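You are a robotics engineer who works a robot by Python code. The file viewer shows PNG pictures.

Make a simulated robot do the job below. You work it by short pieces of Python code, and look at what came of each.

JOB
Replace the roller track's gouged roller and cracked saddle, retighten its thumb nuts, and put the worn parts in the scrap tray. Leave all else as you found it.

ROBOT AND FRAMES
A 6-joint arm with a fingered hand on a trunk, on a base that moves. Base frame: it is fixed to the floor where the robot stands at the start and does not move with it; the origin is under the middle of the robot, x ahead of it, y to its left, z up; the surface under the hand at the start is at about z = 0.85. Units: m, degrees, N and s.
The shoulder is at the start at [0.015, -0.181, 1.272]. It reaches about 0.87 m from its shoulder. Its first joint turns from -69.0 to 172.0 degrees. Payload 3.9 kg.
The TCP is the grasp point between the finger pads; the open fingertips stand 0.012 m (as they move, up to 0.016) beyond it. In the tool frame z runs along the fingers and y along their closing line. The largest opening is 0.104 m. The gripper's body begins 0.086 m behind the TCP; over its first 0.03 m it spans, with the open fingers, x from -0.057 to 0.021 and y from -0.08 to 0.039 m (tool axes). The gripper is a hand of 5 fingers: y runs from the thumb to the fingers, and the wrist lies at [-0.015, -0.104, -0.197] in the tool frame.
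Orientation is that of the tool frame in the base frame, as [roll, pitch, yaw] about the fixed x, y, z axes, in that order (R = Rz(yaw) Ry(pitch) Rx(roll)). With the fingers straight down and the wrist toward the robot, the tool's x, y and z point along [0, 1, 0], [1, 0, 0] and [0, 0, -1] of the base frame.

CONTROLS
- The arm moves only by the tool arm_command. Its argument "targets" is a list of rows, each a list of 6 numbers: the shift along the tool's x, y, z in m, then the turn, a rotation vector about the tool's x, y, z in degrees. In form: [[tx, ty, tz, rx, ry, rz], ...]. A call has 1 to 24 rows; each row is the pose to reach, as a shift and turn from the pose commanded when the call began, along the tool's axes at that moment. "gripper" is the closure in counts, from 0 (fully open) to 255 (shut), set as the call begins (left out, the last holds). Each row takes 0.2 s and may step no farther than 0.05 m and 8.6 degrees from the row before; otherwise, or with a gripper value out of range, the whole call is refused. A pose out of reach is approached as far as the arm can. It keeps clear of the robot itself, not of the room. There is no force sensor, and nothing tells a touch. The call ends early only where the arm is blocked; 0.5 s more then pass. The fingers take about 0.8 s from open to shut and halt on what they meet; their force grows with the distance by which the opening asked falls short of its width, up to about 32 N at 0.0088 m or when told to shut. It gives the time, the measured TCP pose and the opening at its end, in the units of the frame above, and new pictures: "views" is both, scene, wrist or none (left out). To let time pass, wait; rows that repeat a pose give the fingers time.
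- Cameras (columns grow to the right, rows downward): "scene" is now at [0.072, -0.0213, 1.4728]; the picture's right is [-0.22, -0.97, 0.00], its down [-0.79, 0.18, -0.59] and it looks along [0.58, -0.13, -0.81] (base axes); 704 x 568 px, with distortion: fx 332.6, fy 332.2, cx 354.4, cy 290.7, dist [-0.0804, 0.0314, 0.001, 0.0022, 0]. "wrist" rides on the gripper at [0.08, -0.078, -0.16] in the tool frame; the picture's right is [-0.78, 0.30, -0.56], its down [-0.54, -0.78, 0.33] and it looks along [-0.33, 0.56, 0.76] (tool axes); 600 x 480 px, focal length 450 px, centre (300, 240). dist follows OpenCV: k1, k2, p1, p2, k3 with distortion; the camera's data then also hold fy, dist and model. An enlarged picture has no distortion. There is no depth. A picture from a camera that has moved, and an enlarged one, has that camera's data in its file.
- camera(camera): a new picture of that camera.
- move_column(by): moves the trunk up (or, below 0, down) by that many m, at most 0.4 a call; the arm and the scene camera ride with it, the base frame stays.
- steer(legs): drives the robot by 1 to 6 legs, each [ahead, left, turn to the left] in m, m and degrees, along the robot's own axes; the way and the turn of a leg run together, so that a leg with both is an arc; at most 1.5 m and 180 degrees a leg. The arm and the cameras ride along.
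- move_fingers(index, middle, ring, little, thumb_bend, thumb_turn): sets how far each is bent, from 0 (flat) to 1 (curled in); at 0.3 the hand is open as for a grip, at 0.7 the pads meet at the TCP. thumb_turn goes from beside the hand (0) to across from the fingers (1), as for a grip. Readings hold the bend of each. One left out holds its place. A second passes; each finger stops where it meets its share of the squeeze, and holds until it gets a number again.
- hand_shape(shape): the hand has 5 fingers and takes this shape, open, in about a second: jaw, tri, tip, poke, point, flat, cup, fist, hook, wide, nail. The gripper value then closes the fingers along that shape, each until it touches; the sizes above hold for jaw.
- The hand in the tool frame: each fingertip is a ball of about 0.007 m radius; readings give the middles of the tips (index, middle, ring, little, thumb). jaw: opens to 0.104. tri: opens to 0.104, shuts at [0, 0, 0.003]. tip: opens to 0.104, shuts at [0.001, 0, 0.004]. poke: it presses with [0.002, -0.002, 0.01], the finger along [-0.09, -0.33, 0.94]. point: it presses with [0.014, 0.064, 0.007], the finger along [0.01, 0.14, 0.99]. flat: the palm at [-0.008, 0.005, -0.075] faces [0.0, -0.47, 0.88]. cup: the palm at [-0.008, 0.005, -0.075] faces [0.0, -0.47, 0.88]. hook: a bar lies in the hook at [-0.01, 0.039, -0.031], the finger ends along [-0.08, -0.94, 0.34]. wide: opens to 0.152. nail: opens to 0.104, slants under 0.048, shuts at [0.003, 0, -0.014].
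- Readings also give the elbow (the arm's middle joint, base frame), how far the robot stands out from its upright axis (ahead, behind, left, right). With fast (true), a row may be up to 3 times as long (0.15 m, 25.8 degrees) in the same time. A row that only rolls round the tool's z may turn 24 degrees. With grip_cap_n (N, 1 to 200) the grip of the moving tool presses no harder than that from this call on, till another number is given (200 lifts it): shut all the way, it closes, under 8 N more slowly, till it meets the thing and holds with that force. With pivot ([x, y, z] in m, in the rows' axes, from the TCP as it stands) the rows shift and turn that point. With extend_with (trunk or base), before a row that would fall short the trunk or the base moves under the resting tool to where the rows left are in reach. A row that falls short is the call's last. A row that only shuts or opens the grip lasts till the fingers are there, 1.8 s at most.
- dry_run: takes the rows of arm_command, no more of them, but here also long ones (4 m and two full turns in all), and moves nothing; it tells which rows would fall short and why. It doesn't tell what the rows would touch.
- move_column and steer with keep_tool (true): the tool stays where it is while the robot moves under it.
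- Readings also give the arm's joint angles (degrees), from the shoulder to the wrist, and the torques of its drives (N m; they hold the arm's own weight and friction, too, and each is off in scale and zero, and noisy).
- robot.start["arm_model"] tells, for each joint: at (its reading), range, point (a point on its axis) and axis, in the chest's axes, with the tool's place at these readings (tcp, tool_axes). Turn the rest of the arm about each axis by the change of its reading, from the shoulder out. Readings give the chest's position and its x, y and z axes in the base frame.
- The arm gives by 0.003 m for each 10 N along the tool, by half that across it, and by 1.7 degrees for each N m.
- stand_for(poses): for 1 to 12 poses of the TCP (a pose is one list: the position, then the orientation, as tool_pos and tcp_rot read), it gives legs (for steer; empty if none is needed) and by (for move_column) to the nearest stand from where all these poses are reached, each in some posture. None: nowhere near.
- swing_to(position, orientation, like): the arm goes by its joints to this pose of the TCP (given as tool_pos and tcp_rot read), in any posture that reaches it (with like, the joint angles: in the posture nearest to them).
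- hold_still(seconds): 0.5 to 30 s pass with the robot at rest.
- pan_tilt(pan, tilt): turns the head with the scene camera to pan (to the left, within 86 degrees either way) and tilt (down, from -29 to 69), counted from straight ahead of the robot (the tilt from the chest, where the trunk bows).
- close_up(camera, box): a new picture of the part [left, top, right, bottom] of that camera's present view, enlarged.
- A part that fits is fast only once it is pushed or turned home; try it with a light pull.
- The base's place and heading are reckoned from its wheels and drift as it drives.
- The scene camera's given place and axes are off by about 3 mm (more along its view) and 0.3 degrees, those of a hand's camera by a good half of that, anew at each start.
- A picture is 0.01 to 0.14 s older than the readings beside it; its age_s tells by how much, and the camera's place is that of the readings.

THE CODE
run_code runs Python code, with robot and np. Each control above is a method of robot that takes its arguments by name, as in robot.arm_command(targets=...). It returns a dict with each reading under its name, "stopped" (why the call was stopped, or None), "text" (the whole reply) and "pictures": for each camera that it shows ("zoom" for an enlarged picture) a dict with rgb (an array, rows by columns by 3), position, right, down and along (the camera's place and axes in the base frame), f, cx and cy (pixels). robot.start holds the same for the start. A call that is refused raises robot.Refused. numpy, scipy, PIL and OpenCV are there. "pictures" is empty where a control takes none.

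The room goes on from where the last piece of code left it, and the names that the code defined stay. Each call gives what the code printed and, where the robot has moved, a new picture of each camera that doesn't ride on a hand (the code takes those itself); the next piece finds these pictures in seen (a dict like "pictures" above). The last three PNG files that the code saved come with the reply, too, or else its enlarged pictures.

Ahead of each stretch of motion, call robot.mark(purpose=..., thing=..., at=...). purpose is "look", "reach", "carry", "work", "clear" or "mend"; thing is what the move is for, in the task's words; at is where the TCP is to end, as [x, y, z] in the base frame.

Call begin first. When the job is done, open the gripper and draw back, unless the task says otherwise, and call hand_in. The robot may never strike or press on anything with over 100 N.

Request:
begin()

```text
The code runs in /workdir/runs/start0.
clock: 0.0
tool_pos: [0.4069, -0.3054, 1.052]
tcp_rot: [180.0, 0.0, 90.1]
grip_width: 0.1035
shape: jaw
bend: [0.3, 0.3, 0.3, 0.3, 0.3, 0.97]
fingertips: [[0.006, 0.0582, 0.0036], [-0.0109, 0.0595, 0.0042], [-0.028, 0.0595, -0.0002], [-0.0431, 0.0574, -0.0188], [-0.0001, -0.0595, 0.0021]]
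joint angles: [11.0, 44.5, 0.0, 139.7, 39.4, -100.9, 32.8]
joint torques: [8.51, 7.74, -0.52, 3.53, -0.98, 0.68, 0.09]
elbow: [0.0869, -0.4115, 1.0471]
trunk travel left (down, up): [-0.375, 0.082]
robot x, y, heading: [0.0015, -0.0011, -0.1]
stands out: [0.482, 0.284, 0.284, 0.496]
chest position: [-0.0245, -0.004, 1.2711]
chest axes: [[0.9998, 0.0001, -0.0195], [0.0, 1.0, 0.0032], [0.0195, -0.0032, 0.9998]]
head pan, tilt: [-12.8, 52.7]
at 0 s; pictures: scene
```

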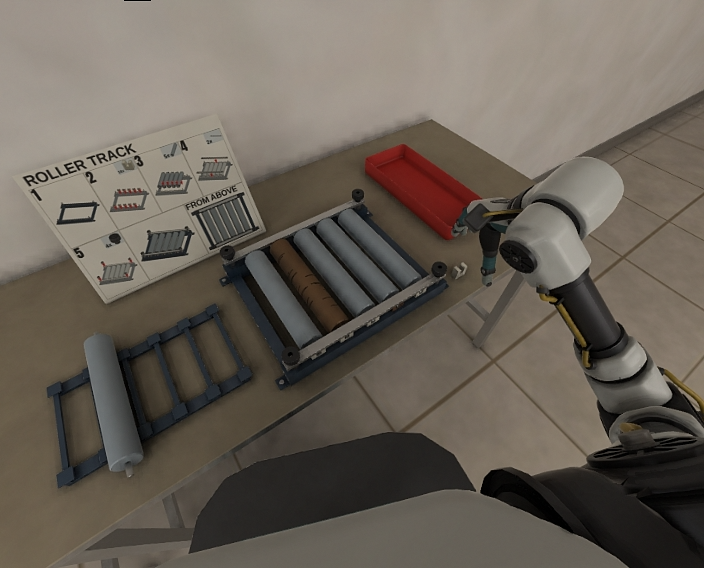

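```python
from PIL import Image
print(robot.start.keys())
print(robot.start['arm_model'])
p=robot.start['pictures']['scene']
print({k:v for k,v in p.items() if k!='rgb'})
def save(p,name):
    Image.fromarray(p['rgb']).save(name)
r=robot.close_up(camera='scene',box=[0,100,280,320]); save(r['pictures']['zoom'],'a.png'); print(r['text'])
r=robot.close_up(camera='scene',box=[200,170,480,400]); save(r['pictures']['zoom'],'b.png')
r=robot.close_up(camera='scene',box=[20,290,280,500]); save(r['pictures']['zoom'],'c.png')
print({k:v for k,v in r['pictures']['zoom'].items() if k!='rgb'}, r['pictures']['zoom']['rgb'].shape)
```

```text
dict_keys(['stopped', 'text', 'clock', 'tool_pos', 'tcp_rot', 'grip_width', 'shape', 'bend', 'fingertips', 'joint angles', 'joint torques', 'elbow', 'trunk travel left (down, up)', 'robot x, y, heading', 'stands out', 'chest position', 'chest axes', 'head pan, tilt', 'pictures', 'arm_model'])
{'at': [10.95, 44.51, 0.0, 139.67, 39.35, -100.94, 32.84], 'range': [[-66.0, 170.0], [-23.0, 147.0], [0.0, 0.0], [2.0, 144.0], [-164.0, 164.0], [-115.0, 115.0], [-172.0, 172.0]], 'point': [[0.0396, -0.1075, 0.0014], [0.0396, -0.1772, 0.0016], [0.053, -0.247, -0.0676], [0.1138, -0.41, -0.2236], [0.1903, -0.3715, -0.1692], [0.3263, -0.3127, -0.0133], [0.3603, -0.3129, -0.0565]], 'axis': [[-0.0001, -1.0, 0.0032], [-0.9817, -0.0005, -0.1903], [0.0, 0.0, 0.0], [-0.1335, -0.7109, 0.6906], [0.5319, 0.5365, 0.6551], [0.427, -0.838, 0.3396], [0.617, -0.0045, -0.7869]], 'slides': [False, False, False, False, False, False, False], 'tcp': [0.4345, -0.2988, -0.2086], 'tool_axes': [[-0.0003, 1.0, -0.006], [0.9998, 0.0005, 0.0192], [0.0192, -0.006, -0.9998]]}
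{'position': array([ 0.072 , -0.0213,  1.4728]), 'right': array([-0.2221, -0.975 ,  0.0012]), 'down': array([-0.7869,  0.1785, -0.5907]), 'along': array([ 0.5757, -0.1321, -0.8069]), 'f': 332.6, 'cx': 354.4, 'cy': 290.7, 'fy': 332.2, 'dist': array([-0.0804,  0.0314,  0.001 ,  0.0022,  0.    ]), 'model': 'radial', 'age_s': 0.025}
2.33 times; it has an f, cx and cy of its own
{'position': array([ 0.072 , -0.0213,  1.4728]), 'right': array([-0.2221, -0.975 ,  0.0012]), 'down': array([-0.7869,  0.1785, -0.5907]), 'along': array([ 0.5757, -0.1321, -0.8069]), 'f': 835.6, 'cx': 891.7, 'cy': 9.1, 'age_s': 0.025} (570, 704, 3)
at 0 s; pictures: a.png, b.png, c.png
```

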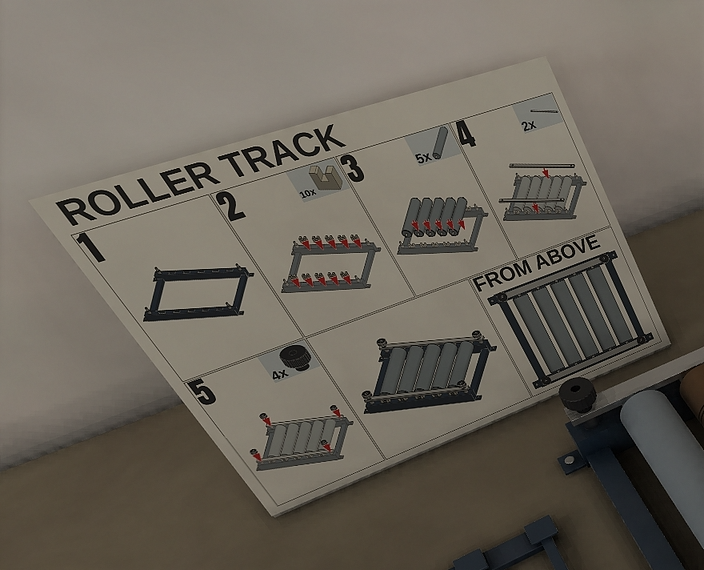

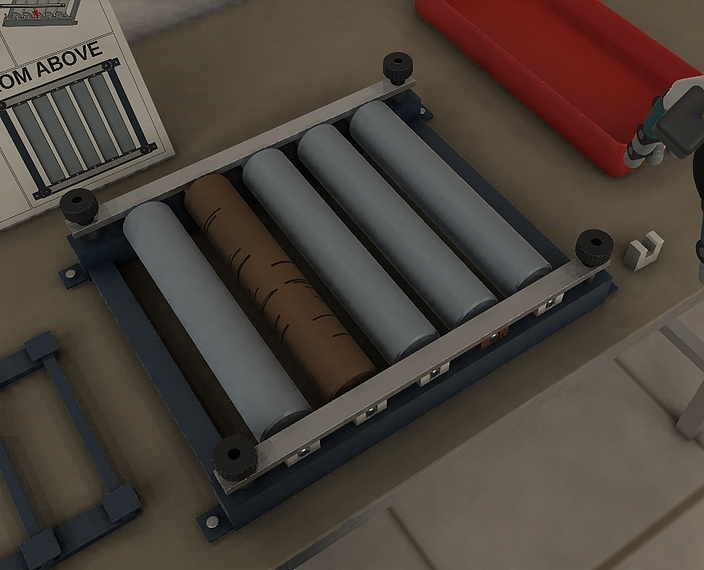

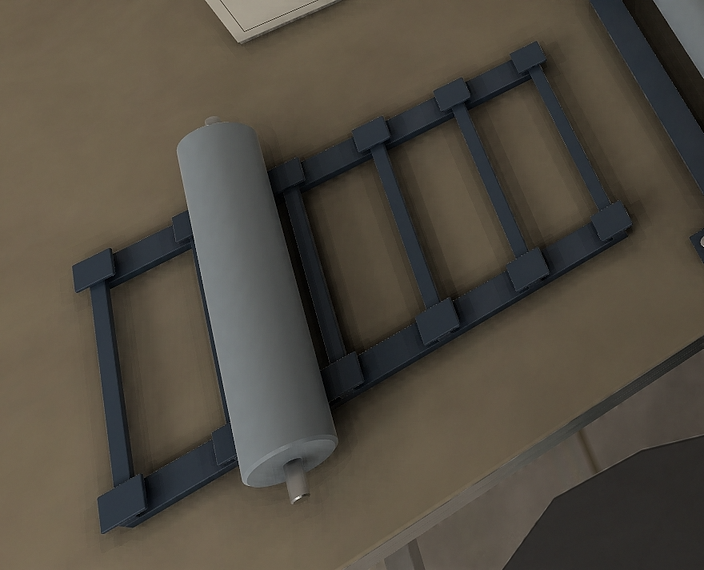

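```python
r=robot.close_up(camera='scene',box=[365,245,483,340]); save(r['pictures']['zoom'],'a.png'); print(r['text'])
r=robot.close_up(camera='scene',box=[270,300,388,395]); save(r['pictures']['zoom'],'b.png')
r=robot.camera(camera='wrist'); save(r['pictures']['wrist'],'c.png')
print({k:v for k,v in r['pictures']['wrist'].items() if k!='rgb'})
```

```text
5.90 times; it has an f, cx and cy of its own
{'position': array([ 0.3282, -0.2272,  1.212 ]), 'right': array([ 0.2984, -0.776 ,  0.5556]), 'down': array([-0.7771, -0.5356, -0.3306]), 'along': array([ 0.5541, -0.3331, -0.7629]), 'f': 449.8, 'cx': 300.0, 'cy': 240.0, 'age_s': 0.041}
at 0 s; pictures: a.png, b.png, c.png
```

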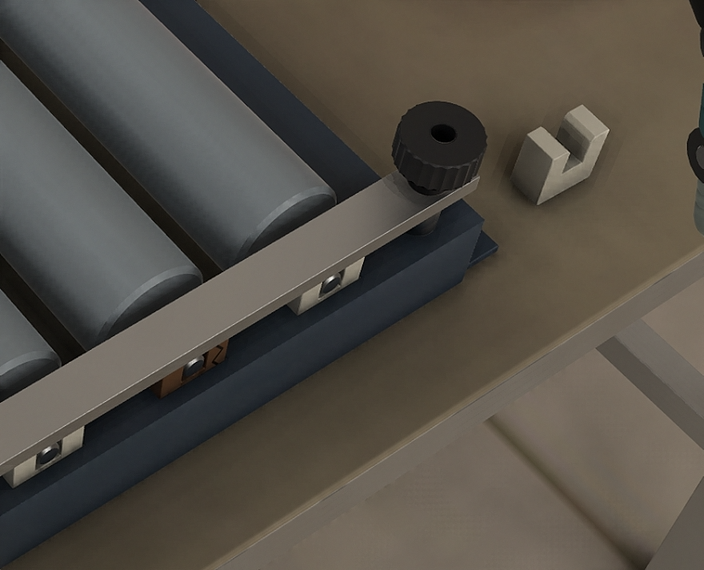

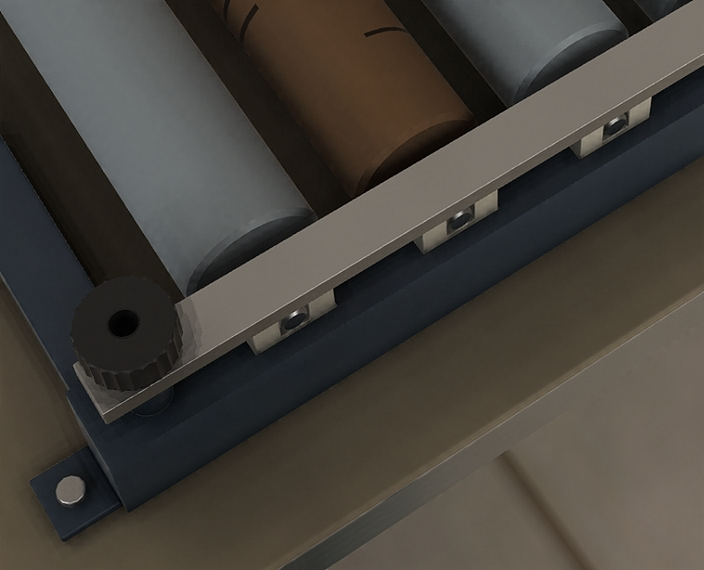

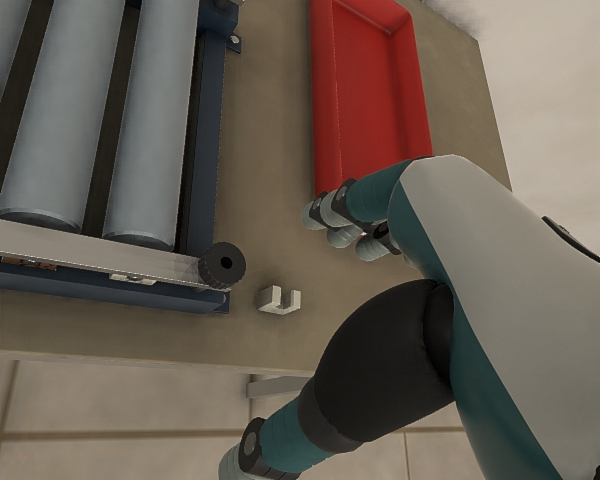

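```python
r=robot.close_up(camera='scene',box=[90,130,240,225]); save(r['pictures']['zoom'],'a.png'); print(r['text'])
r=robot.close_up(camera='scene',box=[70,190,270,305]); save(r['pictures']['zoom'],'b.png')
r=robot.close_up(camera='scene',box=[205,175,385,295]); save(r['pictures']['zoom'],'c.png')
```

```text
4.30 times; it has an f, cx and cy of its own
at 0 s; pictures: a.png, b.png, c.png
```

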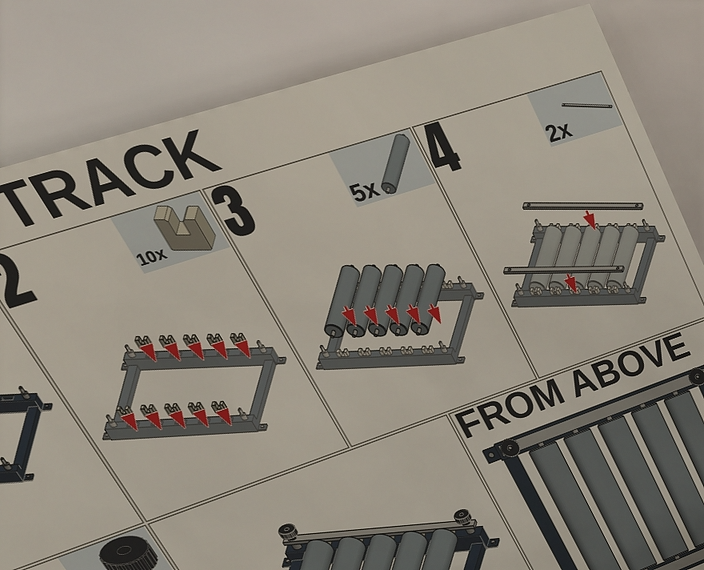

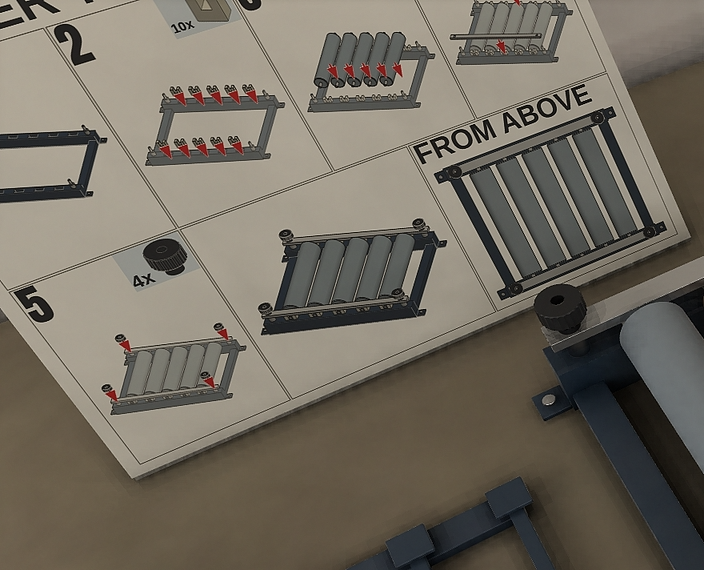

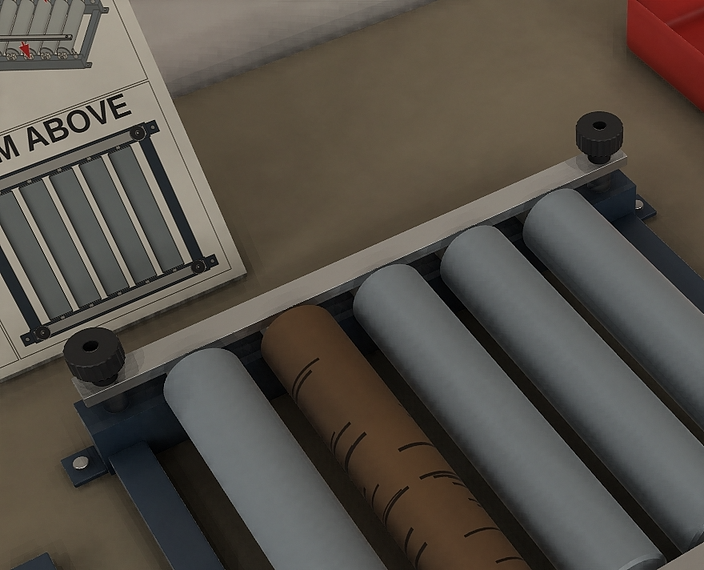

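```python
import cv2, pickle
from scipy.spatial.transform import Rotation as Rot
np.set_printoptions(precision=4,suppress=True,linewidth=160)
PICS={}
def zoom(cam,box,name,key=None):
    r=robot.close_up(camera=cam,box=list(box)); p=r['pictures']['zoom']; save(p,name+'.png'); PICS[key or name]=p; return p
def shot(cam,name,key=None):
    r=robot.camera(camera=cam); p=r['pictures'][cam]; save(p,name+'.png'); PICS[key or name]=p; return p
def camR(p):
    M=np.array([p['right'],p['down'],p['along']]).T
    u,s,vt=np.linalg.svd(M); return u@vt
def Kmat(p): return np.array([[p['f'],0,p['cx']],[0,p.get('fy',p['f']),p['cy']],[0,0,1.]])
def ray(p,u,v):
    if 'dist' in p and p['dist'] is not None:
        x,y=cv2.undistortPoints(np.array([[[u,v]]],float),Kmat(p),np.array(p['dist'],float))[0,0]
    else: x,y=(u-p['cx'])/p['f'],(v-p['cy'])/p['f']
    d=camR(p)@np.array([x,y,1.]); return np.array(p['position'],float),d/np.linalg.norm(d)
def onz(p,u,v,z):
    o,d=ray(p,u,v); return o+d*(z-o[2])/d[2]
def proj(p,X):
    X=np.atleast_2d(np.array(X,float)); c=(X-p['position'])@camR(p)
    dist=np.array(p['dist'],float) if 'dist' in p else np.zeros(5)
    uv,_=cv2.projectPoints(c,np.zeros(3),np.zeros(3),Kmat(p),dist); return uv[:,0,:].squeeze()
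def tri(*obs):
    A=np.zeros((3,3));b=np.zeros(3);rs=[]
    for p,u,v in obs:
        o,d=ray(p,u,v);M=np.eye(3)-np.outer(d,d);A+=M;b+=M@o;rs.append((o,M))
    X=np.linalg.solve(A,b); return X,[round(float(np.linalg.norm(M@(X-o))),4) for o,M in rs]
zoom('scene',[365,245,483,340],'x','s_nr')
zoom('scene',[270,300,388,395],'x','s_nl')
zoom('scene',[205,175,385,295],'x','s_far')
zoom('scene',[200,170,480,400],'x','s_all')
zoom('scene',[20,290,280,500],'x','s_rack')
shot('wrist','x','w0')
zoom('wrist',[185,225,315,329],'a','w_nr')
zoom('wrist',[0,205,170,341],'b','w_nm')
zoom('wrist',[170,0,420,200],'c','w_far')
```

```text
at 0 s; pictures: a.png, b.png, c.png
```

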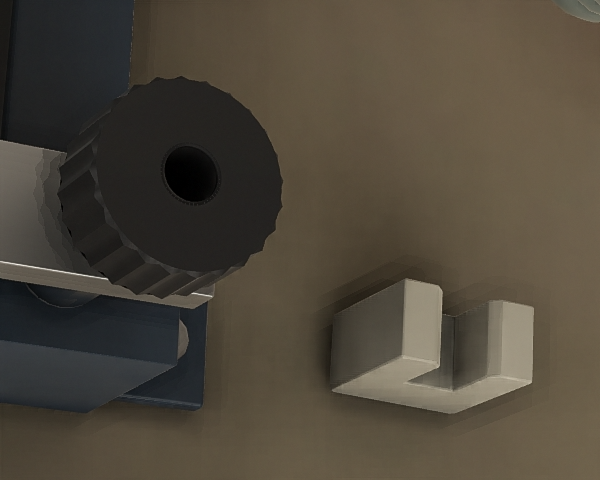

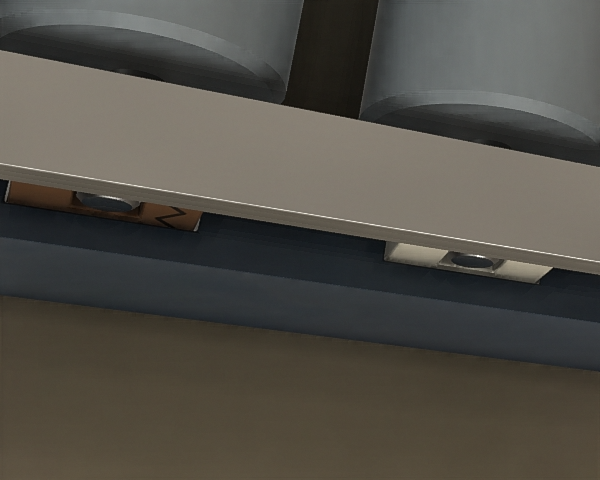

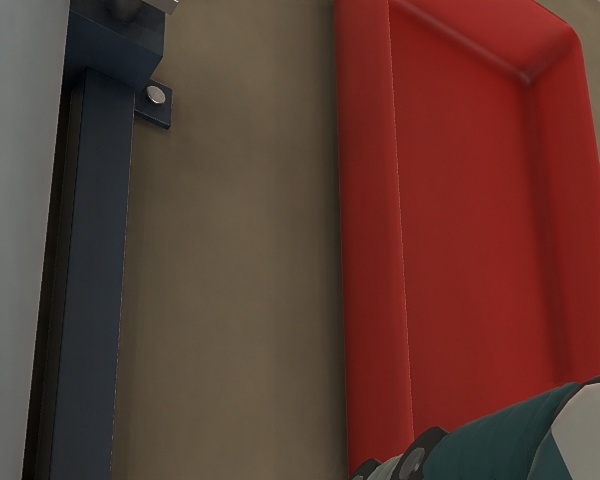

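```python
P=PICS
print('nut NR top',tri((P['s_nr'],443,133),(P['w_nr'],191,174)))
print('saddle L top outer near',tri((P['s_nr'],553,159),(P['w_nr'],404,357)))
print('saddle L top outer far',tri((P['s_nr'],527,134),(P['w_nr'],406,279)))
print('saddle R top outer near',tri((P['s_nr'],609,130),(P['w_nr'],532,381)))
print('saddle R top outer far',tri((P['s_nr'],582,105),(P['w_nr'],534,307)))
print('saddle L bot near',tri((P['s_nr'],536,205),(P['w_nr'],332,390)))
print('bar corner near top',tri((P['s_nr'],479,178),(P['w_nr'],213,295)))
print('bolt FR',tri((P['s_far'],639,204),(P['w_far'],156,94)))
print('rail corner',tri((P['s_nr'],484,218),(P['w_nr'],177,363)))
print('foot corner',tri((P['s_nr'],498,246),(P['w_nr'],202,404)))
print('axle5',tri((P['s_nr'],332,284),(P['w_nm'],473,262)))
print('axle4',tri((P['s_nr'],196,366),(P['w_nm'],105,204)))
```

```text
nut NR top (array([ 0.4783, -0.3018,  0.9325]), [0.0005, 0.0005])
saddle L top outer near (array([ 0.5023, -0.3722,  0.8705]), [0.0011, 0.0011])
saddle L top outer far (array([ 0.5172, -0.367 ,  0.8702]), [0.0007, 0.0007])
saddle R top outer near (array([ 0.5146, -0.4026,  0.8666]), [0.0008, 0.0008])
saddle R top outer far (array([ 0.5303, -0.398 ,  0.8655]), [0.0007, 0.0007])
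saddle L bot near (array([ 0.5021, -0.3725,  0.8412]), [0.0009, 0.0009])
bar corner near top (array([ 0.4768, -0.3221,  0.9031]), [0.0005, 0.0005])
bolt FR (array([ 0.7616, -0.2181,  0.8609]), [0.0002, 0.0002])
rail corner (array([ 0.4716, -0.327 ,  0.8837]), [0.0009, 0.0009])
foot corner (array([ 0.4837, -0.3471,  0.8446]), [0.0007, 0.0007])
axle5 (array([ 0.4498, -0.2568,  0.8915]), [0.0008, 0.0008])
axle4 (array([ 0.4245, -0.1965,  0.8945]), [0.0008, 0.0008])
at 0 s; pictures: none, as the robot has not moved
```

```python
for z in (0.9325,0.935):
    NR=onz(P['s_nr'],443,133,z);NL=onz(P['s_nl'],123,323,z);FL=onz(P['s_far'],90,346,z);FR=onz(P['s_far'],600,125,z)
    print(NR,NL,FL,FR)
    for a,b in((NL,NR),(FL,FR),(NL,FL),(NR,FR)):
        d=b-a;print(np.linalg.norm(d),np.degrees(np.arctan2(d[1],d[0])))
s0=robot.start['pictures']['scene']
for n,(u,v,z) in dict(tabFR=(431,120,.845),tabEdge1=(355,372,.845),tabEdge2=(470,297,.845),tabEdge3=(60,560,.845),tabR=(536,181,.845),tabBack=(0,287,.845),postL=(107,304,.845),postR=(268,231,.845),
    tray1=(366,158,.885),tray2=(404,144,.885),tray3=(449,229,.885),tray4=(480,197,.885)).items(): print(n,onz(s0,u,v,z))
for n,(u,v,z) in dict(axN=(300,499,.89),axF=(212,120,.89),c1=(93,268,.875),c2=(527,55,.875),c3=(612,220,.875),c4=(122,503,.875),c5=(526,268,.875),c6=(437,320,.875),c7=(450,94,.875),c8=(370,133,.875)).items(): print(n,onz(P['s_rack'],u,v,z))
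zoom('scene',[340,130,500,259],'a','s_tray')
zoom('scene',[40,400,170,505],'b','s_rack_n')
zoom('scene',[140,295,270,425],'c','s_rack_r')
```

```text
[ 0.4787 -0.3015  0.9325] [0.3463 0.0327 0.9325] [0.6317 0.1459 0.9325] [ 0.7644 -0.1891  0.9325]
0.35948150683544644 -68.39330587539065
0.36029245125297166 -68.39200035940574
0.30703928078215365 21.62508304704092
0.30704830087390533 21.47375868002524
[ 0.4768 -0.3002  0.935 ] [0.3451 0.0325 0.935 ] [0.6292 0.1451 0.935 ] [ 0.7612 -0.1883  0.935 ]
0.3578181646790729 -68.39330587539067
0.35862535680889895 -68.39200035940577
0.3056185919019846 21.625083047040913
0.30562757025723913 21.473758680025245
tabFR [ 1.2598 -0.5979  0.845 ]
tabEdge1 [ 0.3239 -0.0806  0.845 ]
tabEdge2 [ 0.4429 -0.3822  0.845 ]
tabEdge3 [0.1261 0.4252 0.845 ]
tabR [ 0.8172 -0.7874  0.845 ]
tabBack [0.7289 0.7391 0.845 ]
postL [0.6121 0.4558 0.845 ]
postR [0.7687 0.0607 0.845 ]
tray1 [ 0.99   -0.2683  0.885 ]
tray2 [ 1.0447 -0.4119  0.885 ]
tray3 [ 0.6291 -0.3971  0.885 ]
tray4 [ 0.7329 -0.5351  0.885 ]
axN [0.2092 0.3135 0.89  ]
axF [0.5007 0.4289 0.89  ]
c1 [0.4002 0.4945 0.875 ]
c2 [0.52   0.1945 0.875 ]
c3 [0.3542 0.1283 0.875 ]
c4 [0.2348 0.4289 0.875 ]
c5 [0.331  0.1899 0.875 ]
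c6 [0.307  0.2492 0.875 ]
c7 [0.4945 0.2553 0.875 ]
c8 [0.4711 0.3146 0.875 ]
at 0 s; pictures: a.png, b.png, c.png
```

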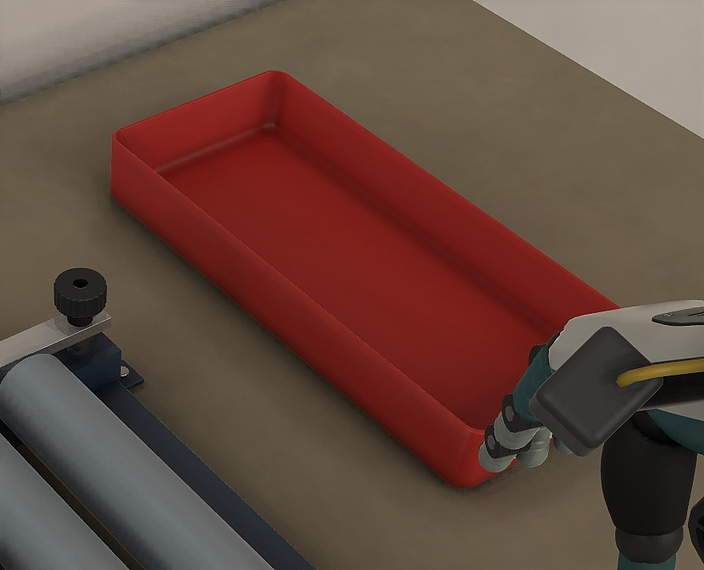

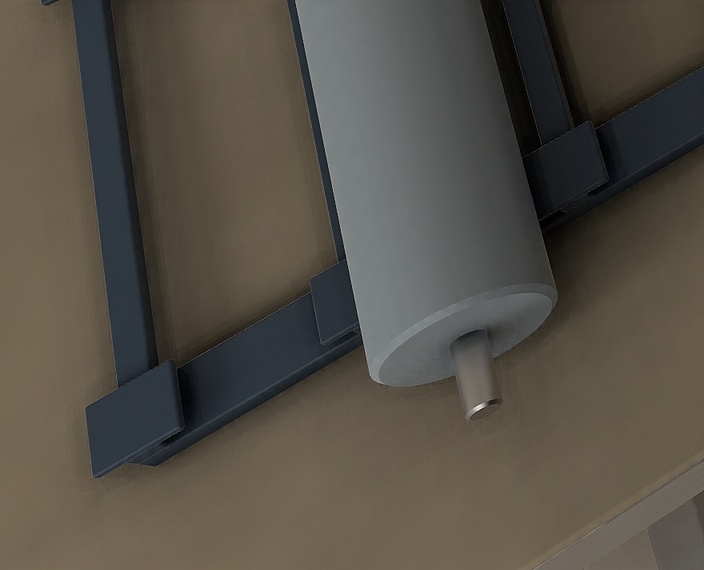

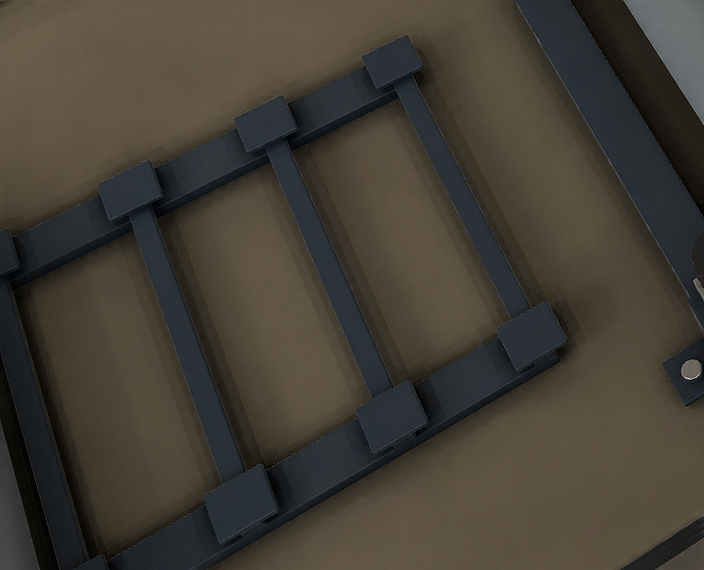

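```python
from scipy.optimize import least_squares
AM=robot.start['arm_model']
Q0=np.array(AM['at']);QR=np.array(AM['range']);PT=np.array(AM['point']);AX=np.array(AM['axis'])
AX=np.array([a/np.linalg.norm(a) if np.linalg.norm(a)>0 else a for a in AX])
TA=np.array(AM['tool_axes']).T; u_,s_,v_=np.linalg.svd(TA);TA=u_@v_
def rod(a,t):
    K=np.array([[0,-a[2],a[1]],[a[2],0,-a[0]],[-a[1],a[0],0]]);return np.eye(3)+np.sin(t)*K+(1-np.cos(t))*K@K
def fk_c(q,full=False):
    R=np.eye(3);t=np.zeros(3);pts=[];axs=[]
    for i in range(7):
        pts.append(R@PT[i]+t);axs.append(R@AX[i])
        if i==2: continue
        Ri=rod(AX[i],np.radians(q[i]-Q0[i]));t=R@(PT[i]-Ri@PT[i])+t;R=R@Ri
    p=R@np.array(AM['tcp'])+t
    return (p,R@TA,np.array(pts),np.array(axs)) if full else (p,R@TA)
def chest_of(r):
    M=np.array(r['chest axes']).T;u,s,v=np.linalg.svd(M);return np.array(r['chest position']),u@v
CH0=chest_of(robot.start)
IDX=[0,1,3,4,5,6]
def ik(p,R,ch,q0,iters=40,lim=True):
    pc=ch[1].T@(np.array(p)-ch[0]);Rc=ch[1].T@R;q=np.array(q0,float)
    for k in range(iters):
        pp,RR,pts,axs=fk_c(q,True)
        e=np.r_[pc-pp,0.3*Rot.from_matrix(Rc@RR.T).as_rotvec()]
        if np.linalg.norm(e)<1e-5:break
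        J=np.array([np.r_[np.cross(axs[i],pp-pts[i]),0.3*axs[i]] for i in IDX]).T
        dq=J.T@np.linalg.solve(J@J.T+1e-5*np.eye(6),e);m=np.abs(dq).max()
        if m>0.3:dq*=0.3/m
        q[IDX]+=np.degrees(dq)
        if lim:q=np.clip(q,QR[:,0],QR[:,1])
    return q,np.linalg.norm(e)
TH=21.6
def U2B(u,v,z,th=None):
    t=np.radians(TH if th is None else th);return np.array([u*np.cos(t)-v*np.sin(t),u*np.sin(t)+v*np.cos(t),z])
def B2U(p,th=None):
    t=np.radians(TH if th is None else th);return np.array([p[0]*np.cos(t)+p[1]*np.sin(t),-p[0]*np.sin(t)+p[1]*np.cos(t),p[2]])
def Rz(a):return Rot.from_euler('z',a,degrees=True).as_matrix()
def Rdown(az):  # az: heading of tool y (thumb->fingers) in base
    return Rot.from_euler('xyz',[180,0,90+az],degrees=True).as_matrix()
def chest_at(x,y,h,dz):
    return Rz(h)@(CH0[0]+[0,0,dz])+[x,y,0],Rz(h)@CH0[1]
def yawrange(p,ch,az0=0):
    q,e=ik(p,Rdown(az0),ch,Q0,100)
    if e>1e-3:return None
    out=[]
    for s in(-1,1):
        qq=q;a=az0
        while abs(a-az0)<300:
            qn,e=ik(p,Rdown(a+5*s),ch,qq,15)
            if e>1e-3 or np.abs(qn-qq).max()>25:break
            qq=qn;a+=5*s
        out.append((a,qq.round()))
    return out
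print(np.array(CH0[1])@fk_c(Q0)[0]+CH0[0])
NUT=dict(NR=U2B(.334,-.4565,.925),NL=U2B(.334,-.097,.925),FL=U2B(.641,-.097,.925),FR=U2B(.641,-.4565,.925))
for dz in(0.08,0,-0.1):
    for n,p in NUT.items(): print(dz,n,yawrange(p,chest_at(0,0,0,dz),az0=np.degrees(np.arctan2(p[1]+.18,p[0])).round(-1)))
for z in (0.2,0.3,0.4,0.6,0.8,1.0): print(z,onz(s0,405,433,z),onz(s0,245,465,z))
print(onz(s0,445,490,1.3))
print(onz(s0,478,347,0),B2U(onz(s0,478,347,0)))
```

```text
[ 0.4059 -0.3021  1.0531]
0.08 NR [(np.float64(-120.0), array([  33.,   -3.,    0.,   64.,  -37., -113.,  113.])), (np.float64(105.0), array([  37.,   20.,    0.,   66.,   54., -114., -101.]))]
0.08 NL None
0.08 FL None
0.08 FR None
0 NR [(np.float64(-100.0), array([  31.,   -5.,    0.,   82.,  -45., -114.,   84.])), (np.float64(90.0), array([  33.,   27.,    0.,   85.,   67., -114.,  -74.]))]
0 NL None
0 FL None
0 FR None
-0.1 NR [(np.float64(-75.0), array([  34.,   -4.,    0.,   99.,  -45., -115.,   51.])), (np.float64(80.0), array([  37.,   34.,    0.,   97.,   77., -115.,  -52.]))]
-0.1 NL None
-0.1 FL None
-0.1 FR None
0.2 [ 0.3112 -0.2662  0.2   ] [0.3283 0.3121 0.2   ]
0.3 [ 0.2924 -0.247   0.3   ] [0.3081 0.286  0.3   ]
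0.4 [ 0.2736 -0.2277  0.4   ] [0.288  0.2598 0.4   ]
0.6 [ 0.236  -0.1892  0.6   ] [0.2477 0.2074 0.6   ]
0.8 [ 0.1984 -0.1508  0.8   ] [0.2075 0.155  0.8   ]
1.0 [ 0.1609 -0.1123  1.    ] [0.1672 0.1026 1.    ]
[ 0.0762 -0.0647  1.3   ]
[ 0.6525 -0.7799  0.    ] [ 0.3195 -0.9654  0.    ]
at 0 s; pictures: none, as the robot has not moved
```

```python
def bestrange(p,ch):
    best=None
    for az0 in (0,-40,40):
        r=yawrange(p,ch,az0)
        if r: return r
    return None
for dz in (0.08,-0.05):
  print('dz',dz)
  for x in (0.25,0.3,0.35,0.4,0.45,0.5,0.55,0.6,0.65,0.7):
    s=''
    for y in (0.1,0,-0.1,-0.2,-0.3,-0.4,-0.5,-0.6):
        r=bestrange([x,y,.925],chest_at(0,0,0,dz))
        s+=('%5d..%4d '%(r[0][0],r[1][0]) if r else '     --     ')
    print(x,s)
```

```text
dz 0.08
0.25      --          --          --       -10.. 110  -110..  10      --          --          --     
0.3      --          --          --       -15.. 105  -110.. 120  -105.. -25      --        30..  90 
0.35      --          --        35..  85   -25.. 100  -110.. 110  -105..  35  -100.. -35     0..  65 
0.4      --          --        25..  90   -45.. 100  -110.. 105  -115.. 105  -130.. 115  -155..  50 
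0.45      --          --        15.. 100  -115.. 100  -115.. 100  -125.. 105  -160..  80      --     
0.5      --          --         5.. 115  -125.. 105  -130.. 110  -155..  95  -135..  55  -105..  15 
0.55      --        40.. 115   -15.. 120  -130.. 115  -130..  95  -125..  65  -105..  35   -80..  -5 
0.6      --        25..  85   -85..  90  -100..  85  -100..  65   -95..  45   -80..  10      --     
0.65      --         5..  60   -60..  60   -70..  55   -75..  40   -65..  15      --          --     
0.7      --          --       -25..  25   -35..  20   -35..   5      --          --          --     
dz -0.05
0.25      --          --          --          --          --          --          --          --     
0.3      --          --          --          --          --          --          --          --     
0.35      --          --          --       -10..   5   -75.. -20      --          --          --     
0.4      --          --          --       -20..  85   -80..  95   -70.. -25      --        25..  70 
0.45      --          --        30..  50   -35..  75   -85..  90   -80..  85  -105..  80  -150..  50 
0.5      --          --        20..  65   -95..  75   -90..  80  -100..  80  -125..  75  -125..  35 
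0.55      --          --         5..  85  -100..  85  -105..  85  -125..  90  -125..  55  -100..  15 
0.6      --        40.. 105   -15.. 110  -120.. 105  -120..  85  -115..  60  -100..  30   -70.. -10 
0.65      --        20..  80   -80..  80   -90..  75   -95..  60   -90..  35   -70..   5      --     
0.7      --         0..  45   -50..  50   -60..  45   -65..  30   -55..   5      --          --
at 0 s; pictures: none, as the robot has not moved
```

```python
import time
def rodv(a,t):
    K=np.array([[0,-a[2],a[1]],[a[2],0,-a[0]],[-a[1],a[0],0]]);return np.eye(3)+np.sin(t)[:,None,None]*K+(1-np.cos(t))[:,None,None]*(K@K)
def fkv(q):
    n=len(q);R=np.tile(np.eye(3),(n,1,1));t=np.zeros((n,3));pts=[];axs=[]
    for i in IDX:
        pts.append(R@PT[i]+t);axs.append(R@AX[i])
        Ri=rodv(AX[i],np.radians(q[:,i]-Q0[i]));t=np.einsum('nij,nj->ni',R,PT[i]-Ri@PT[i])+t;R=R@Ri
    return R@np.array(AM['tcp'])+t,R@TA,np.stack(pts,1),np.stack(axs,1)
def ikv(pc,Rc,q,iters=25):
    q=q.copy()
    for k in range(iters):
        pp,RR,pts,axs=fkv(q)
        e=np.c_[pc-pp,0.3*Rot.from_matrix(Rc@RR.transpose(0,2,1)).as_rotvec()]
        J=np.concatenate([np.cross(axs,pp[:,None]-pts),0.3*axs],2).transpose(0,2,1)
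        dq=np.einsum('nji,nj->ni',J,np.linalg.solve(J@J.transpose(0,2,1)+1e-5*np.eye(6),e[...,None])[...,0])
        dq*=np.minimum(1,0.3/np.maximum(np.abs(dq).max(1),1e-9))[:,None]
        q[:,IDX]+=np.degrees(dq);q[:,3]=np.clip(q[:,3],5,175)
    return q,np.linalg.norm(e,axis=1)
def okq(q,e,m=3):
    return (e<1e-3)&np.all((q[:,IDX]>=QR[IDX,0]+m)&(q[:,IDX]<=QR[IDX,1]-m),1)&(q[:,3]>20)
t0=time.time()
GX=np.arange(0.0,0.801,0.025);GY=np.arange(-0.85,0.151,0.025);GA=np.arange(-170,171,10);GZ=[0.12,0.08,0.04,0.0,-0.05,-0.1,-0.15]
XX,YY=np.meshgrid(GX,GY,indexing='ij');TAB={}
for dz in GZ:
    ch=chest_at(0,0,0,dz);pc=(np.c_[XX.ravel(),YY.ravel(),np.full(XX.size,.932)]-ch[0])@ch[1]
    qs=np.tile([30,20,0,80,0,-80,0.],(len(pc),1));qz,e=ikv(pc,np.tile(ch[1].T@Rdown(0),(len(pc),1,1)),qs,30)
    T=np.zeros((len(pc),len(GA)),bool);T[:,17]=okq(qz,e)
    for s in(-1,1):
        q=qz
        for k in range(1,18):
            q,e=ikv(pc,np.tile(ch[1].T@Rdown(10*k*s),(len(pc),1,1)),q,6);T[:,17+s*k]=okq(q,e)
    TAB[dz]=T.reshape(len(GX),len(GY),-1)
print(time.time()-t0)
def runlen(T):
    best=np.zeros(T.shape[:-1]);cur=best.copy()
    for k in range(T.shape[-1]):
        cur=(cur+1)*T[...,k];best=np.maximum(best,cur)
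    return np.maximum(best-1,0)*10
RL={dz:runlen(TAB[dz]) for dz in GZ}
for dz in (0.08,0,-0.1):
    print(dz,'   y:',' '.join('%4d'%round(y*100) for y in GY[::-2]))
    for i in range(0,len(GX),2): print('%.2f     '%GX[i],' '.join('%4d'%v for v in RL[dz][i,::-2]))
zoom('scene',[40,380,300,568],'a','s_under');zoom('scene',[400,250,620,450],'b','s_under2')
```

```text
19.637813806533813
0.08    y:   15   10    5    0   -5  -10  -15  -20  -25  -30  -35  -40  -45  -50  -55  -60  -65  -70  -75  -80  -85
0.00         0    0    0    0    0    0    0    0    0    0    0    0    0    0    0    0    0    0    0    0    0
0.05         0    0    0    0    0    0    0    0    0   10    0    0    0    0    0    0    0    0    0    0    0
0.10         0    0    0    0    0    0    0    0    0    0   10    0    0    0    0    0   50    0    0    0    0
0.15         0    0    0    0    0    0    0    0   20   10   30   10    0    0    0   60   80    0    0    0   70
0.20         0    0    0    0    0    0    0   10    0   40   30   50   30   50   70    0   40   10   10    0    0
0.25         0    0    0    0    0   10   20   40   80  100   60   40    0   40   50    0   30   20   20   90   10
0.30         0    0    0    0    0   20   70  110  160  160   50    0   50   50   40    0    0   30    0   70    0
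0.35         0    0    0    0    0   20   60  100  200  200  210  100   60   70   60   60  120  140  100   30    0
0.40         0    0    0    0   10   40   70  110  190  200  200  200  200  210  220  200  150  110   60    0    0
0.45         0    0    0    0   30   60   90  130  200  200  200  200  230  240  190  160  120    0    0    0    0
0.50         0    0    0   50   60   80  110  200  210  220  220  240  210  180  150  110    0    0    0    0    0
0.55         0    0   20   50   90  120  160  230  230  220  200  190  160  130  100   60    0    0    0    0    0
0.60         0    0   10   40   70  100  180  170  170  170  140  130  110   80   50    0    0    0    0    0    0
0.65         0    0    0   30   60  110  120  110  120  110  100   80   50    0    0    0    0    0    0    0    0
0.70         0    0    0    0   20   40   40   50   40   30    0    0    0    0    0    0    0    0    0    0    0
0.75         0    0    0    0    0    0    0    0    0    0    0    0    0    0    0    0    0    0    0    0    0
0.80         0    0    0    0    0    0    0    0    0    0    0    0    0    0    0    0    0    0    0    0    0
0    y:   15   10    5    0   -5  -10  -15  -20  -25  -30  -35  -40  -45  -50  -55  -60  -65  -70  -75  -80  -85
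0.00         0    0    0    0    0    0    0    0    0    0    0    0    0    0    0    0    0    0    0    0    0
0.05         0    0    0    0    0    0    0    0    0    0    0    0    0    0    0    0    0    0    0    0    0
0.10         0    0    0    0    0    0    0    0    0    0    0    0    0    0    0    0    0    0    0    0    0
0.15         0    0    0    0    0    0    0    0    0    0    0    0    0    0    0    0    0    0    0    0    0
0.20         0    0    0    0    0    0    0    0    0   10    0    0    0    0    0    0    0    0    0    0    0
0.25         0    0    0    0    0    0    0    0    0   20   20   10   10   40   20   10   20    0    0    0   70
0.30         0    0    0    0    0    0    0   20    0   30   20   20   30   20    0   30   30   10   10    0    0
0.35         0    0    0    0    0    0   40   50   70   90   40   20   30   20   10   60   30   40   70    0    0
0.40         0    0    0    0    0    0   40   90  180  170  170   70   70   70   50   60  100  140    0   10    0
0.45         0    0    0    0    0   20   60  110  170  170  170  170  170  180  190  180  140  110   50    0    0
0.50         0    0    0    0   20   40   70  170  170  170  170  180  190  210  180  150  100    0    0    0    0
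0.55         0    0   20   40   50   80  100  180  180  190  210  210  180  170  130  100   50    0    0    0    0
0.60         0    0   10   50   70  100  200  200  200  190  180  150  140  110   80   40    0    0    0    0    0
0.65         0    0   10   30   60  100  140  150  140  130  120  110   80   60    0    0    0    0    0    0    0
0.70         0    0    0   20   50   80   80   90   80   70   60   30    0    0    0    0    0    0    0    0    0
0.75         0    0    0    0    0    0    0    0    0    0    0    0    0    0    0    0    0    0    0    0    0
0.80         0    0    0    0    0    0    0    0    0    0    0    0    0    0    0    0    0    0    0    0    0
-0.1    y:   15   10    5    0   -5  -10  -15  -20  -25  -30  -35  -40  -45  -50  -55  -60  -65  -70  -75  -80  -85
0.00         0    0    0    0    0    0    0    0    0    0    0    0    0    0    0    0    0    0    0    0    0
0.05         0    0    0    0    0    0    0    0    0    0    0    0    0    0    0    0    0    0    0    0    0
0.10         0    0    0    0    0    0    0    0    0    0    0    0    0    0    0    0    0    0    0    0    0
0.15         0    0    0    0    0    0    0    0    0    0    0    0    0    0    0    0    0    0    0    0    0
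0.20         0    0    0    0    0    0    0    0    0   10    0    0    0    0    0    0    0    0    0    0    0
0.25         0    0    0    0    0    0    0    0    0   10   30   20    0    0    0   30    0    0   10   10   10
0.30         0    0    0    0    0    0    0    0   20   20   10   50   50   60   50    0   40   40   30   20   10
0.35         0    0    0    0    0    0    0   20   30    0    0   20   50    0    0   70   60   50   40   20    0
0.40         0    0    0    0    0    0    0   30   70   20   40   40   20    0   80   30   60   60  100   10    0
0.45         0    0    0    0    0    0    0   10   60   90  110  120   60   70   40   80  160  110   70    0    0
0.50         0    0    0    0    0    0   20   80  130  130  130  130  130  150  160  150  120   80    0    0    0
0.55         0    0    0    0   10   30   60  140  140  140  150  160  170  170  140  110   10    0    0    0    0
0.60         0    0   20   50   60   70  100  160  160  190  200  170  160  130  100   60    0    0    0    0    0
0.65         0    0   10   40   60   90  160  160  160  150  140  120  100   80   30    0    0    0    0    0    0
0.70         0    0    0   30   50  100  100  110  100   90   80   60   30    0    0    0    0    0    0    0    0
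0.75         0    0    0    0    0    0   20   30   20    0    0    0    0    0    0    0    0    0    0    0    0
0.80         0    0    0    0    0    0    0    0    0    0    0    0    0    0    0    0    0    0    0    0    0
at 0 s; pictures: a.png, b.png
```

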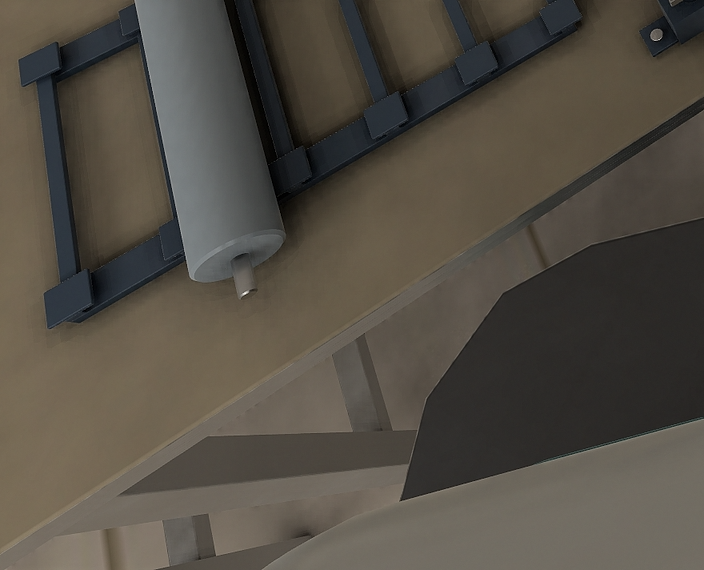

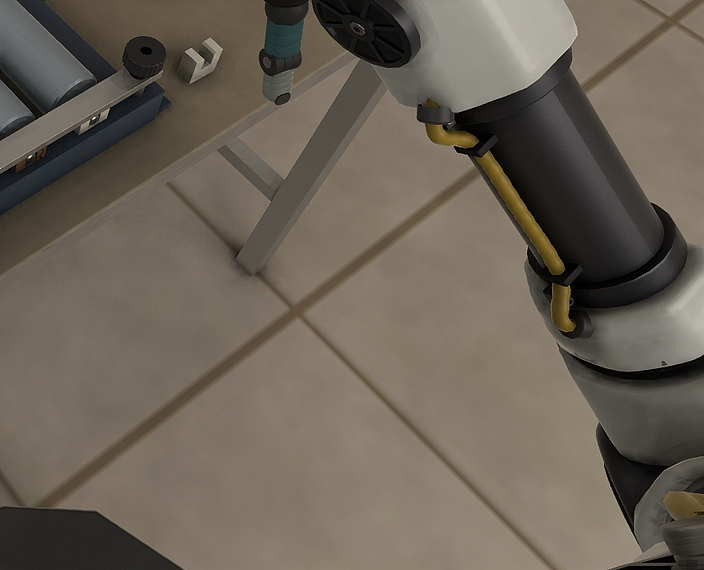

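```python
def rel(u,v,st):
    t=np.radians(st[2]);du,dv=u-st[0],v-st[1];return du*np.cos(t)+dv*np.sin(t),-du*np.sin(t)+dv*np.cos(t)
def look(u,v,st,dz):
    x,y=rel(u,v,st);i=int(round((x-GX[0])/.025));j=int(round((y-GY[0])/.025))
    if not(0<=i<len(GX) and 0<=j<len(GY)):return np.zeros(len(GA),bool),0
    return TAB[dz][i,j],RL[dz][i,j]
def okaz(u,v,az,st,dz):
    T,_=look(u,v,st,dz);a=((az-st[2])+180)%360-180;k=int(round((a+170)/10))
    return 0<k<len(GA)-1 and T[k-1:k+2].all()
UN=dict(NR=(.334,-.4565),NL=(.334,-.097),FL=(.641,-.097),FR=(.641,-.4565))
def search(names,umax,extra=[]):
    out=[]
    for h in range(-20,81,5):
      for u0 in np.arange(-0.3,umax+1e-6,0.02):
        for v0 in np.arange(-0.6,0.2,0.02):
            st=(u0,v0,h)
            rs=[max((look(*UN[n],st,dz)[1],dz) for dz in GZ[1:]) for n in names]
            m=min(r[0] for r in rs)
            if m>=60 and all(any(okaz(*e,st,dz) for dz in GZ[1:]) for e in extra): out.append((m,sum(r[0] for r in rs),np.round(st,2).tolist(),[(int(a),b) for a,b in rs]))
    out.sort(key=lambda t:(-t[0],-t[1]));return out
for names,um in((['NR','NL','FL','FR'],.06),(['NR','NL'],0),(['FL','FR'],0.06),(['FL','FR'],0.02),(['FL','FR'],0.12)):
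    print(names,um)
    for o in search(names,um)[:8]:print('  ',o)
```

```text
['NR', 'NL', 'FL', 'FR'] 0.06
   (np.float64(90.0), np.float64(490.0), [-0.02, -0.5, 55.0], [(90, 0.08), (90, 0.08), (90, -0.05), (220, 0.08)])
   (np.float64(80.0), np.float64(520.0), [-0.06, -0.48, 60.0], [(80, 0.08), (130, 0.08), (90, -0.1), (220, 0.08)])
   (np.float64(80.0), np.float64(520.0), [-0.04, -0.52, 60.0], [(100, 0.08), (120, 0.08), (80, -0.1), (220, 0.08)])
   (np.float64(80.0), np.float64(490.0), [0.06, 0.12, -5.0], [(80, 0.08), (110, 0.08), (210, -0.05), (90, -0.1)])
   (np.float64(80.0), np.float64(490.0), [-0.06, -0.46, 55.0], [(80, 0.08), (110, 0.08), (80, -0.1), (220, 0.08)])
   (np.float64(80.0), np.float64(490.0), [0.0, -0.54, 60.0], [(80, 0.08), (110, 0.04), (90, -0.1), (210, 0.08)])
   (np.float64(80.0), np.float64(480.0), [0.02, 0.12, 15.0], [(80, 0.08), (100, 0.08), (210, 0.04), (90, -0.05)])
   (np.float64(80.0), np.float64(480.0), [0.02, 0.14, 15.0], [(80, 0.08), (100, 0.08), (210, 0.0), (90, -0.05)])
['NR', 'NL'] 0
   (np.float64(230.0), np.float64(470.0), [-0.24, -0.08, 15.0], [(240, 0.08), (230, 0.08)])
   (np.float64(220.0), np.float64(470.0), [-0.26, -0.08, 25.0], [(220, 0.08), (250, 0.08)])
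   (np.float64(220.0), np.float64(470.0), [-0.26, -0.06, 25.0], [(220, 0.08), (250, 0.08)])
   (np.float64(220.0), np.float64(460.0), [-0.26, -0.14, 20.0], [(240, 0.08), (220, 0.04)])
   (np.float64(220.0), np.float64(450.0), [-0.26, -0.1, 20.0], [(220, 0.08), (230, 0.08)])
   (np.float64(220.0), np.float64(450.0), [-0.26, -0.08, 20.0], [(220, 0.08), (230, 0.08)])
   (np.float64(220.0), np.float64(450.0), [-0.24, -0.12, 20.0], [(220, 0.08), (230, 0.08)])
   (np.float64(220.0), np.float64(450.0), [-0.24, -0.1, 20.0], [(220, 0.08), (230, 0.08)])
['FL', 'FR'] 0.06
   (np.float64(220.0), np.float64(460.0), [0.04, -0.14, 20.0], [(220, 0.04), (240, 0.08)])
   (np.float64(220.0), np.float64(450.0), [0.04, -0.08, 20.0], [(230, 0.08), (220, 0.08)])
   (np.float64(220.0), np.float64(450.0), [0.06, -0.12, 20.0], [(230, 0.08), (220, 0.08)])
   (np.float64(220.0), np.float64(450.0), [0.06, -0.1, 20.0], [(230, 0.08), (220, 0.08)])
   (np.float64(220.0), np.float64(450.0), [0.06, -0.08, 20.0], [(230, 0.08), (220, 0.08)])
   (np.float64(220.0), np.float64(450.0), [0.04, -0.12, 25.0], [(230, 0.08), (220, 0.08)])
   (np.float64(220.0), np.float64(450.0), [0.04, -0.1, 25.0], [(230, 0.08), (220, 0.08)])
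   (np.float64(220.0), np.float64(450.0), [0.04, -0.08, 25.0], [(230, 0.08), (220, 0.08)])
['FL', 'FR'] 0.02
   (np.float64(220.0), np.float64(450.0), [0.0, -0.16, 30.0], [(230, 0.0), (220, 0.08)])
   (np.float64(220.0), np.float64(450.0), [0.02, -0.12, 30.0], [(230, 0.04), (220, 0.08)])
   (np.float64(220.0), np.float64(440.0), [0.02, -0.14, 25.0], [(220, 0.04), (220, 0.08)])
   (np.float64(220.0), np.float64(440.0), [0.02, -0.1, 25.0], [(220, 0.04), (220, 0.08)])
   (np.float64(220.0), np.float64(440.0), [0.0, -0.12, 30.0], [(220, 0.0), (220, 0.08)])
   (np.float64(220.0), np.float64(440.0), [0.02, -0.18, 30.0], [(220, 0.04), (220, 0.08)])
   (np.float64(220.0), np.float64(440.0), [0.02, -0.16, 30.0], [(220, 0.04), (220, 0.08)])
   (np.float64(220.0), np.float64(440.0), [0.0, -0.18, 35.0], [(220, 0.0), (220, 0.08)])
['FL', 'FR'] 0.12
   (np.float64(220.0), np.float64(460.0), [0.04, -0.14, 20.0], [(220, 0.04), (240, 0.08)])
   (np.float64(220.0), np.float64(450.0), [0.04, -0.08, 20.0], [(230, 0.08), (220, 0.08)])
   (np.float64(220.0), np.float64(450.0), [0.06, -0.12, 20.0], [(230, 0.08), (220, 0.08)])
   (np.float64(220.0), np.float64(450.0), [0.06, -0.1, 20.0], [(230, 0.08), (220, 0.08)])
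   (np.float64(220.0), np.float64(450.0), [0.06, -0.08, 20.0], [(230, 0.08), (220, 0.08)])
   (np.float64(220.0), np.float64(450.0), [0.04, -0.12, 25.0], [(230, 0.08), (220, 0.08)])
   (np.float64(220.0), np.float64(450.0), [0.04, -0.1, 25.0], [(230, 0.08), (220, 0.08)])
   (np.float64(220.0), np.float64(450.0), [0.04, -0.08, 25.0], [(230, 0.08), (220, 0.08)])
at 0 s; pictures: none, as the robot has not moved
```

```python
p=P['w_nr']
c=onz(p,191,174,.9325)
for uv in [(283,182),(207,83),(159,78),(111,113),(96,165),(125,240),(195,271),(245,260),(277,222),(218,185),(165,168)]:
    print(uv,np.linalg.norm(onz(p,*uv,.9325)-c).round(4),end='; ')
print()
# roller radius from silhouettes: distance of silhouette rays from an axis
def linedist(p,u,v,a,d):
    o,r=ray(p,u,v);n=np.cross(r,d);n/=np.linalg.norm(n);return (o-a)@n
ud=U2B(1,0,0)
for zc in (.889,.893):
  for nm,vv,pts in (('r5',-.4068,[(P['w_nm'],360,118),(P['w_nm'],376,5),(P['w_far'],67,5),(P['w_far'],24,470)]),('r4',-.3418,[(P['w_nm'],286,98),(P['w_nm'],302,5)])):
    print(zc,nm,[round(linedist(p_,u,v,U2B(0,vv,zc),ud),4) for p_,u,v in pts])
for k,uv in dict(a=(404,357),b=(406,279),c=(532,381),d=(534,307),e=(440,362),f=(441,287),g=(502,375),h=(503,301)).items(): print(k,B2U(onz(P['w_nr'],*uv,.868)))
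# poster lean
for uv,vv in(((217,114),-.2265),((13,178),.198)):
    o,d=ray(s0,*uv);ou,du=B2U(o),B2U(d);print('poster top',ou+du*(vv-ou[1])/du[1])
zoom('scene',[418,248,462,284],'a','s_nut');zoom('wrist',[192,235,262,300],'b','w_nut');zoom('scene',[335,180,385,220],'c','s_nutFR')
```

```text
(283, 182) 0.016; (207, 83) 0.0158; (159, 78) 0.016; (111, 113) 0.0155; (96, 165) 0.0156; (125, 240) 0.016; (195, 271) 0.0155; (245, 260) 0.0157; (277, 222) 0.0159; (218, 185) 0.0047; (165, 168) 0.0044; 
0.889 r5 [np.float64(-0.0273), np.float64(-0.0281), np.float64(0.0207), np.float64(0.0238)]
0.889 r4 [np.float64(0.0233), np.float64(0.0229)]
0.893 r5 [np.float64(-0.0278), np.float64(-0.0286), np.float64(0.0195), np.float64(0.0226)]
0.893 r4 [np.float64(0.0229), np.float64(0.0224)]
a [ 0.3299 -0.533   0.868 ]
b [ 0.346  -0.5332  0.868 ]
c [ 0.3293 -0.5633  0.868 ]
d [ 0.345 -0.564  0.868]
e [ 0.3301 -0.5413  0.868 ]
f [ 0.3456 -0.5414  0.868 ]
g [ 0.3295 -0.556   0.868 ]
h [ 0.3451 -0.5563  0.868 ]
poster top [ 0.9101 -0.2265  1.099 ]
poster top [0.8782 0.198  1.1103]
at 0 s; pictures: a.png, b.png, c.png
```

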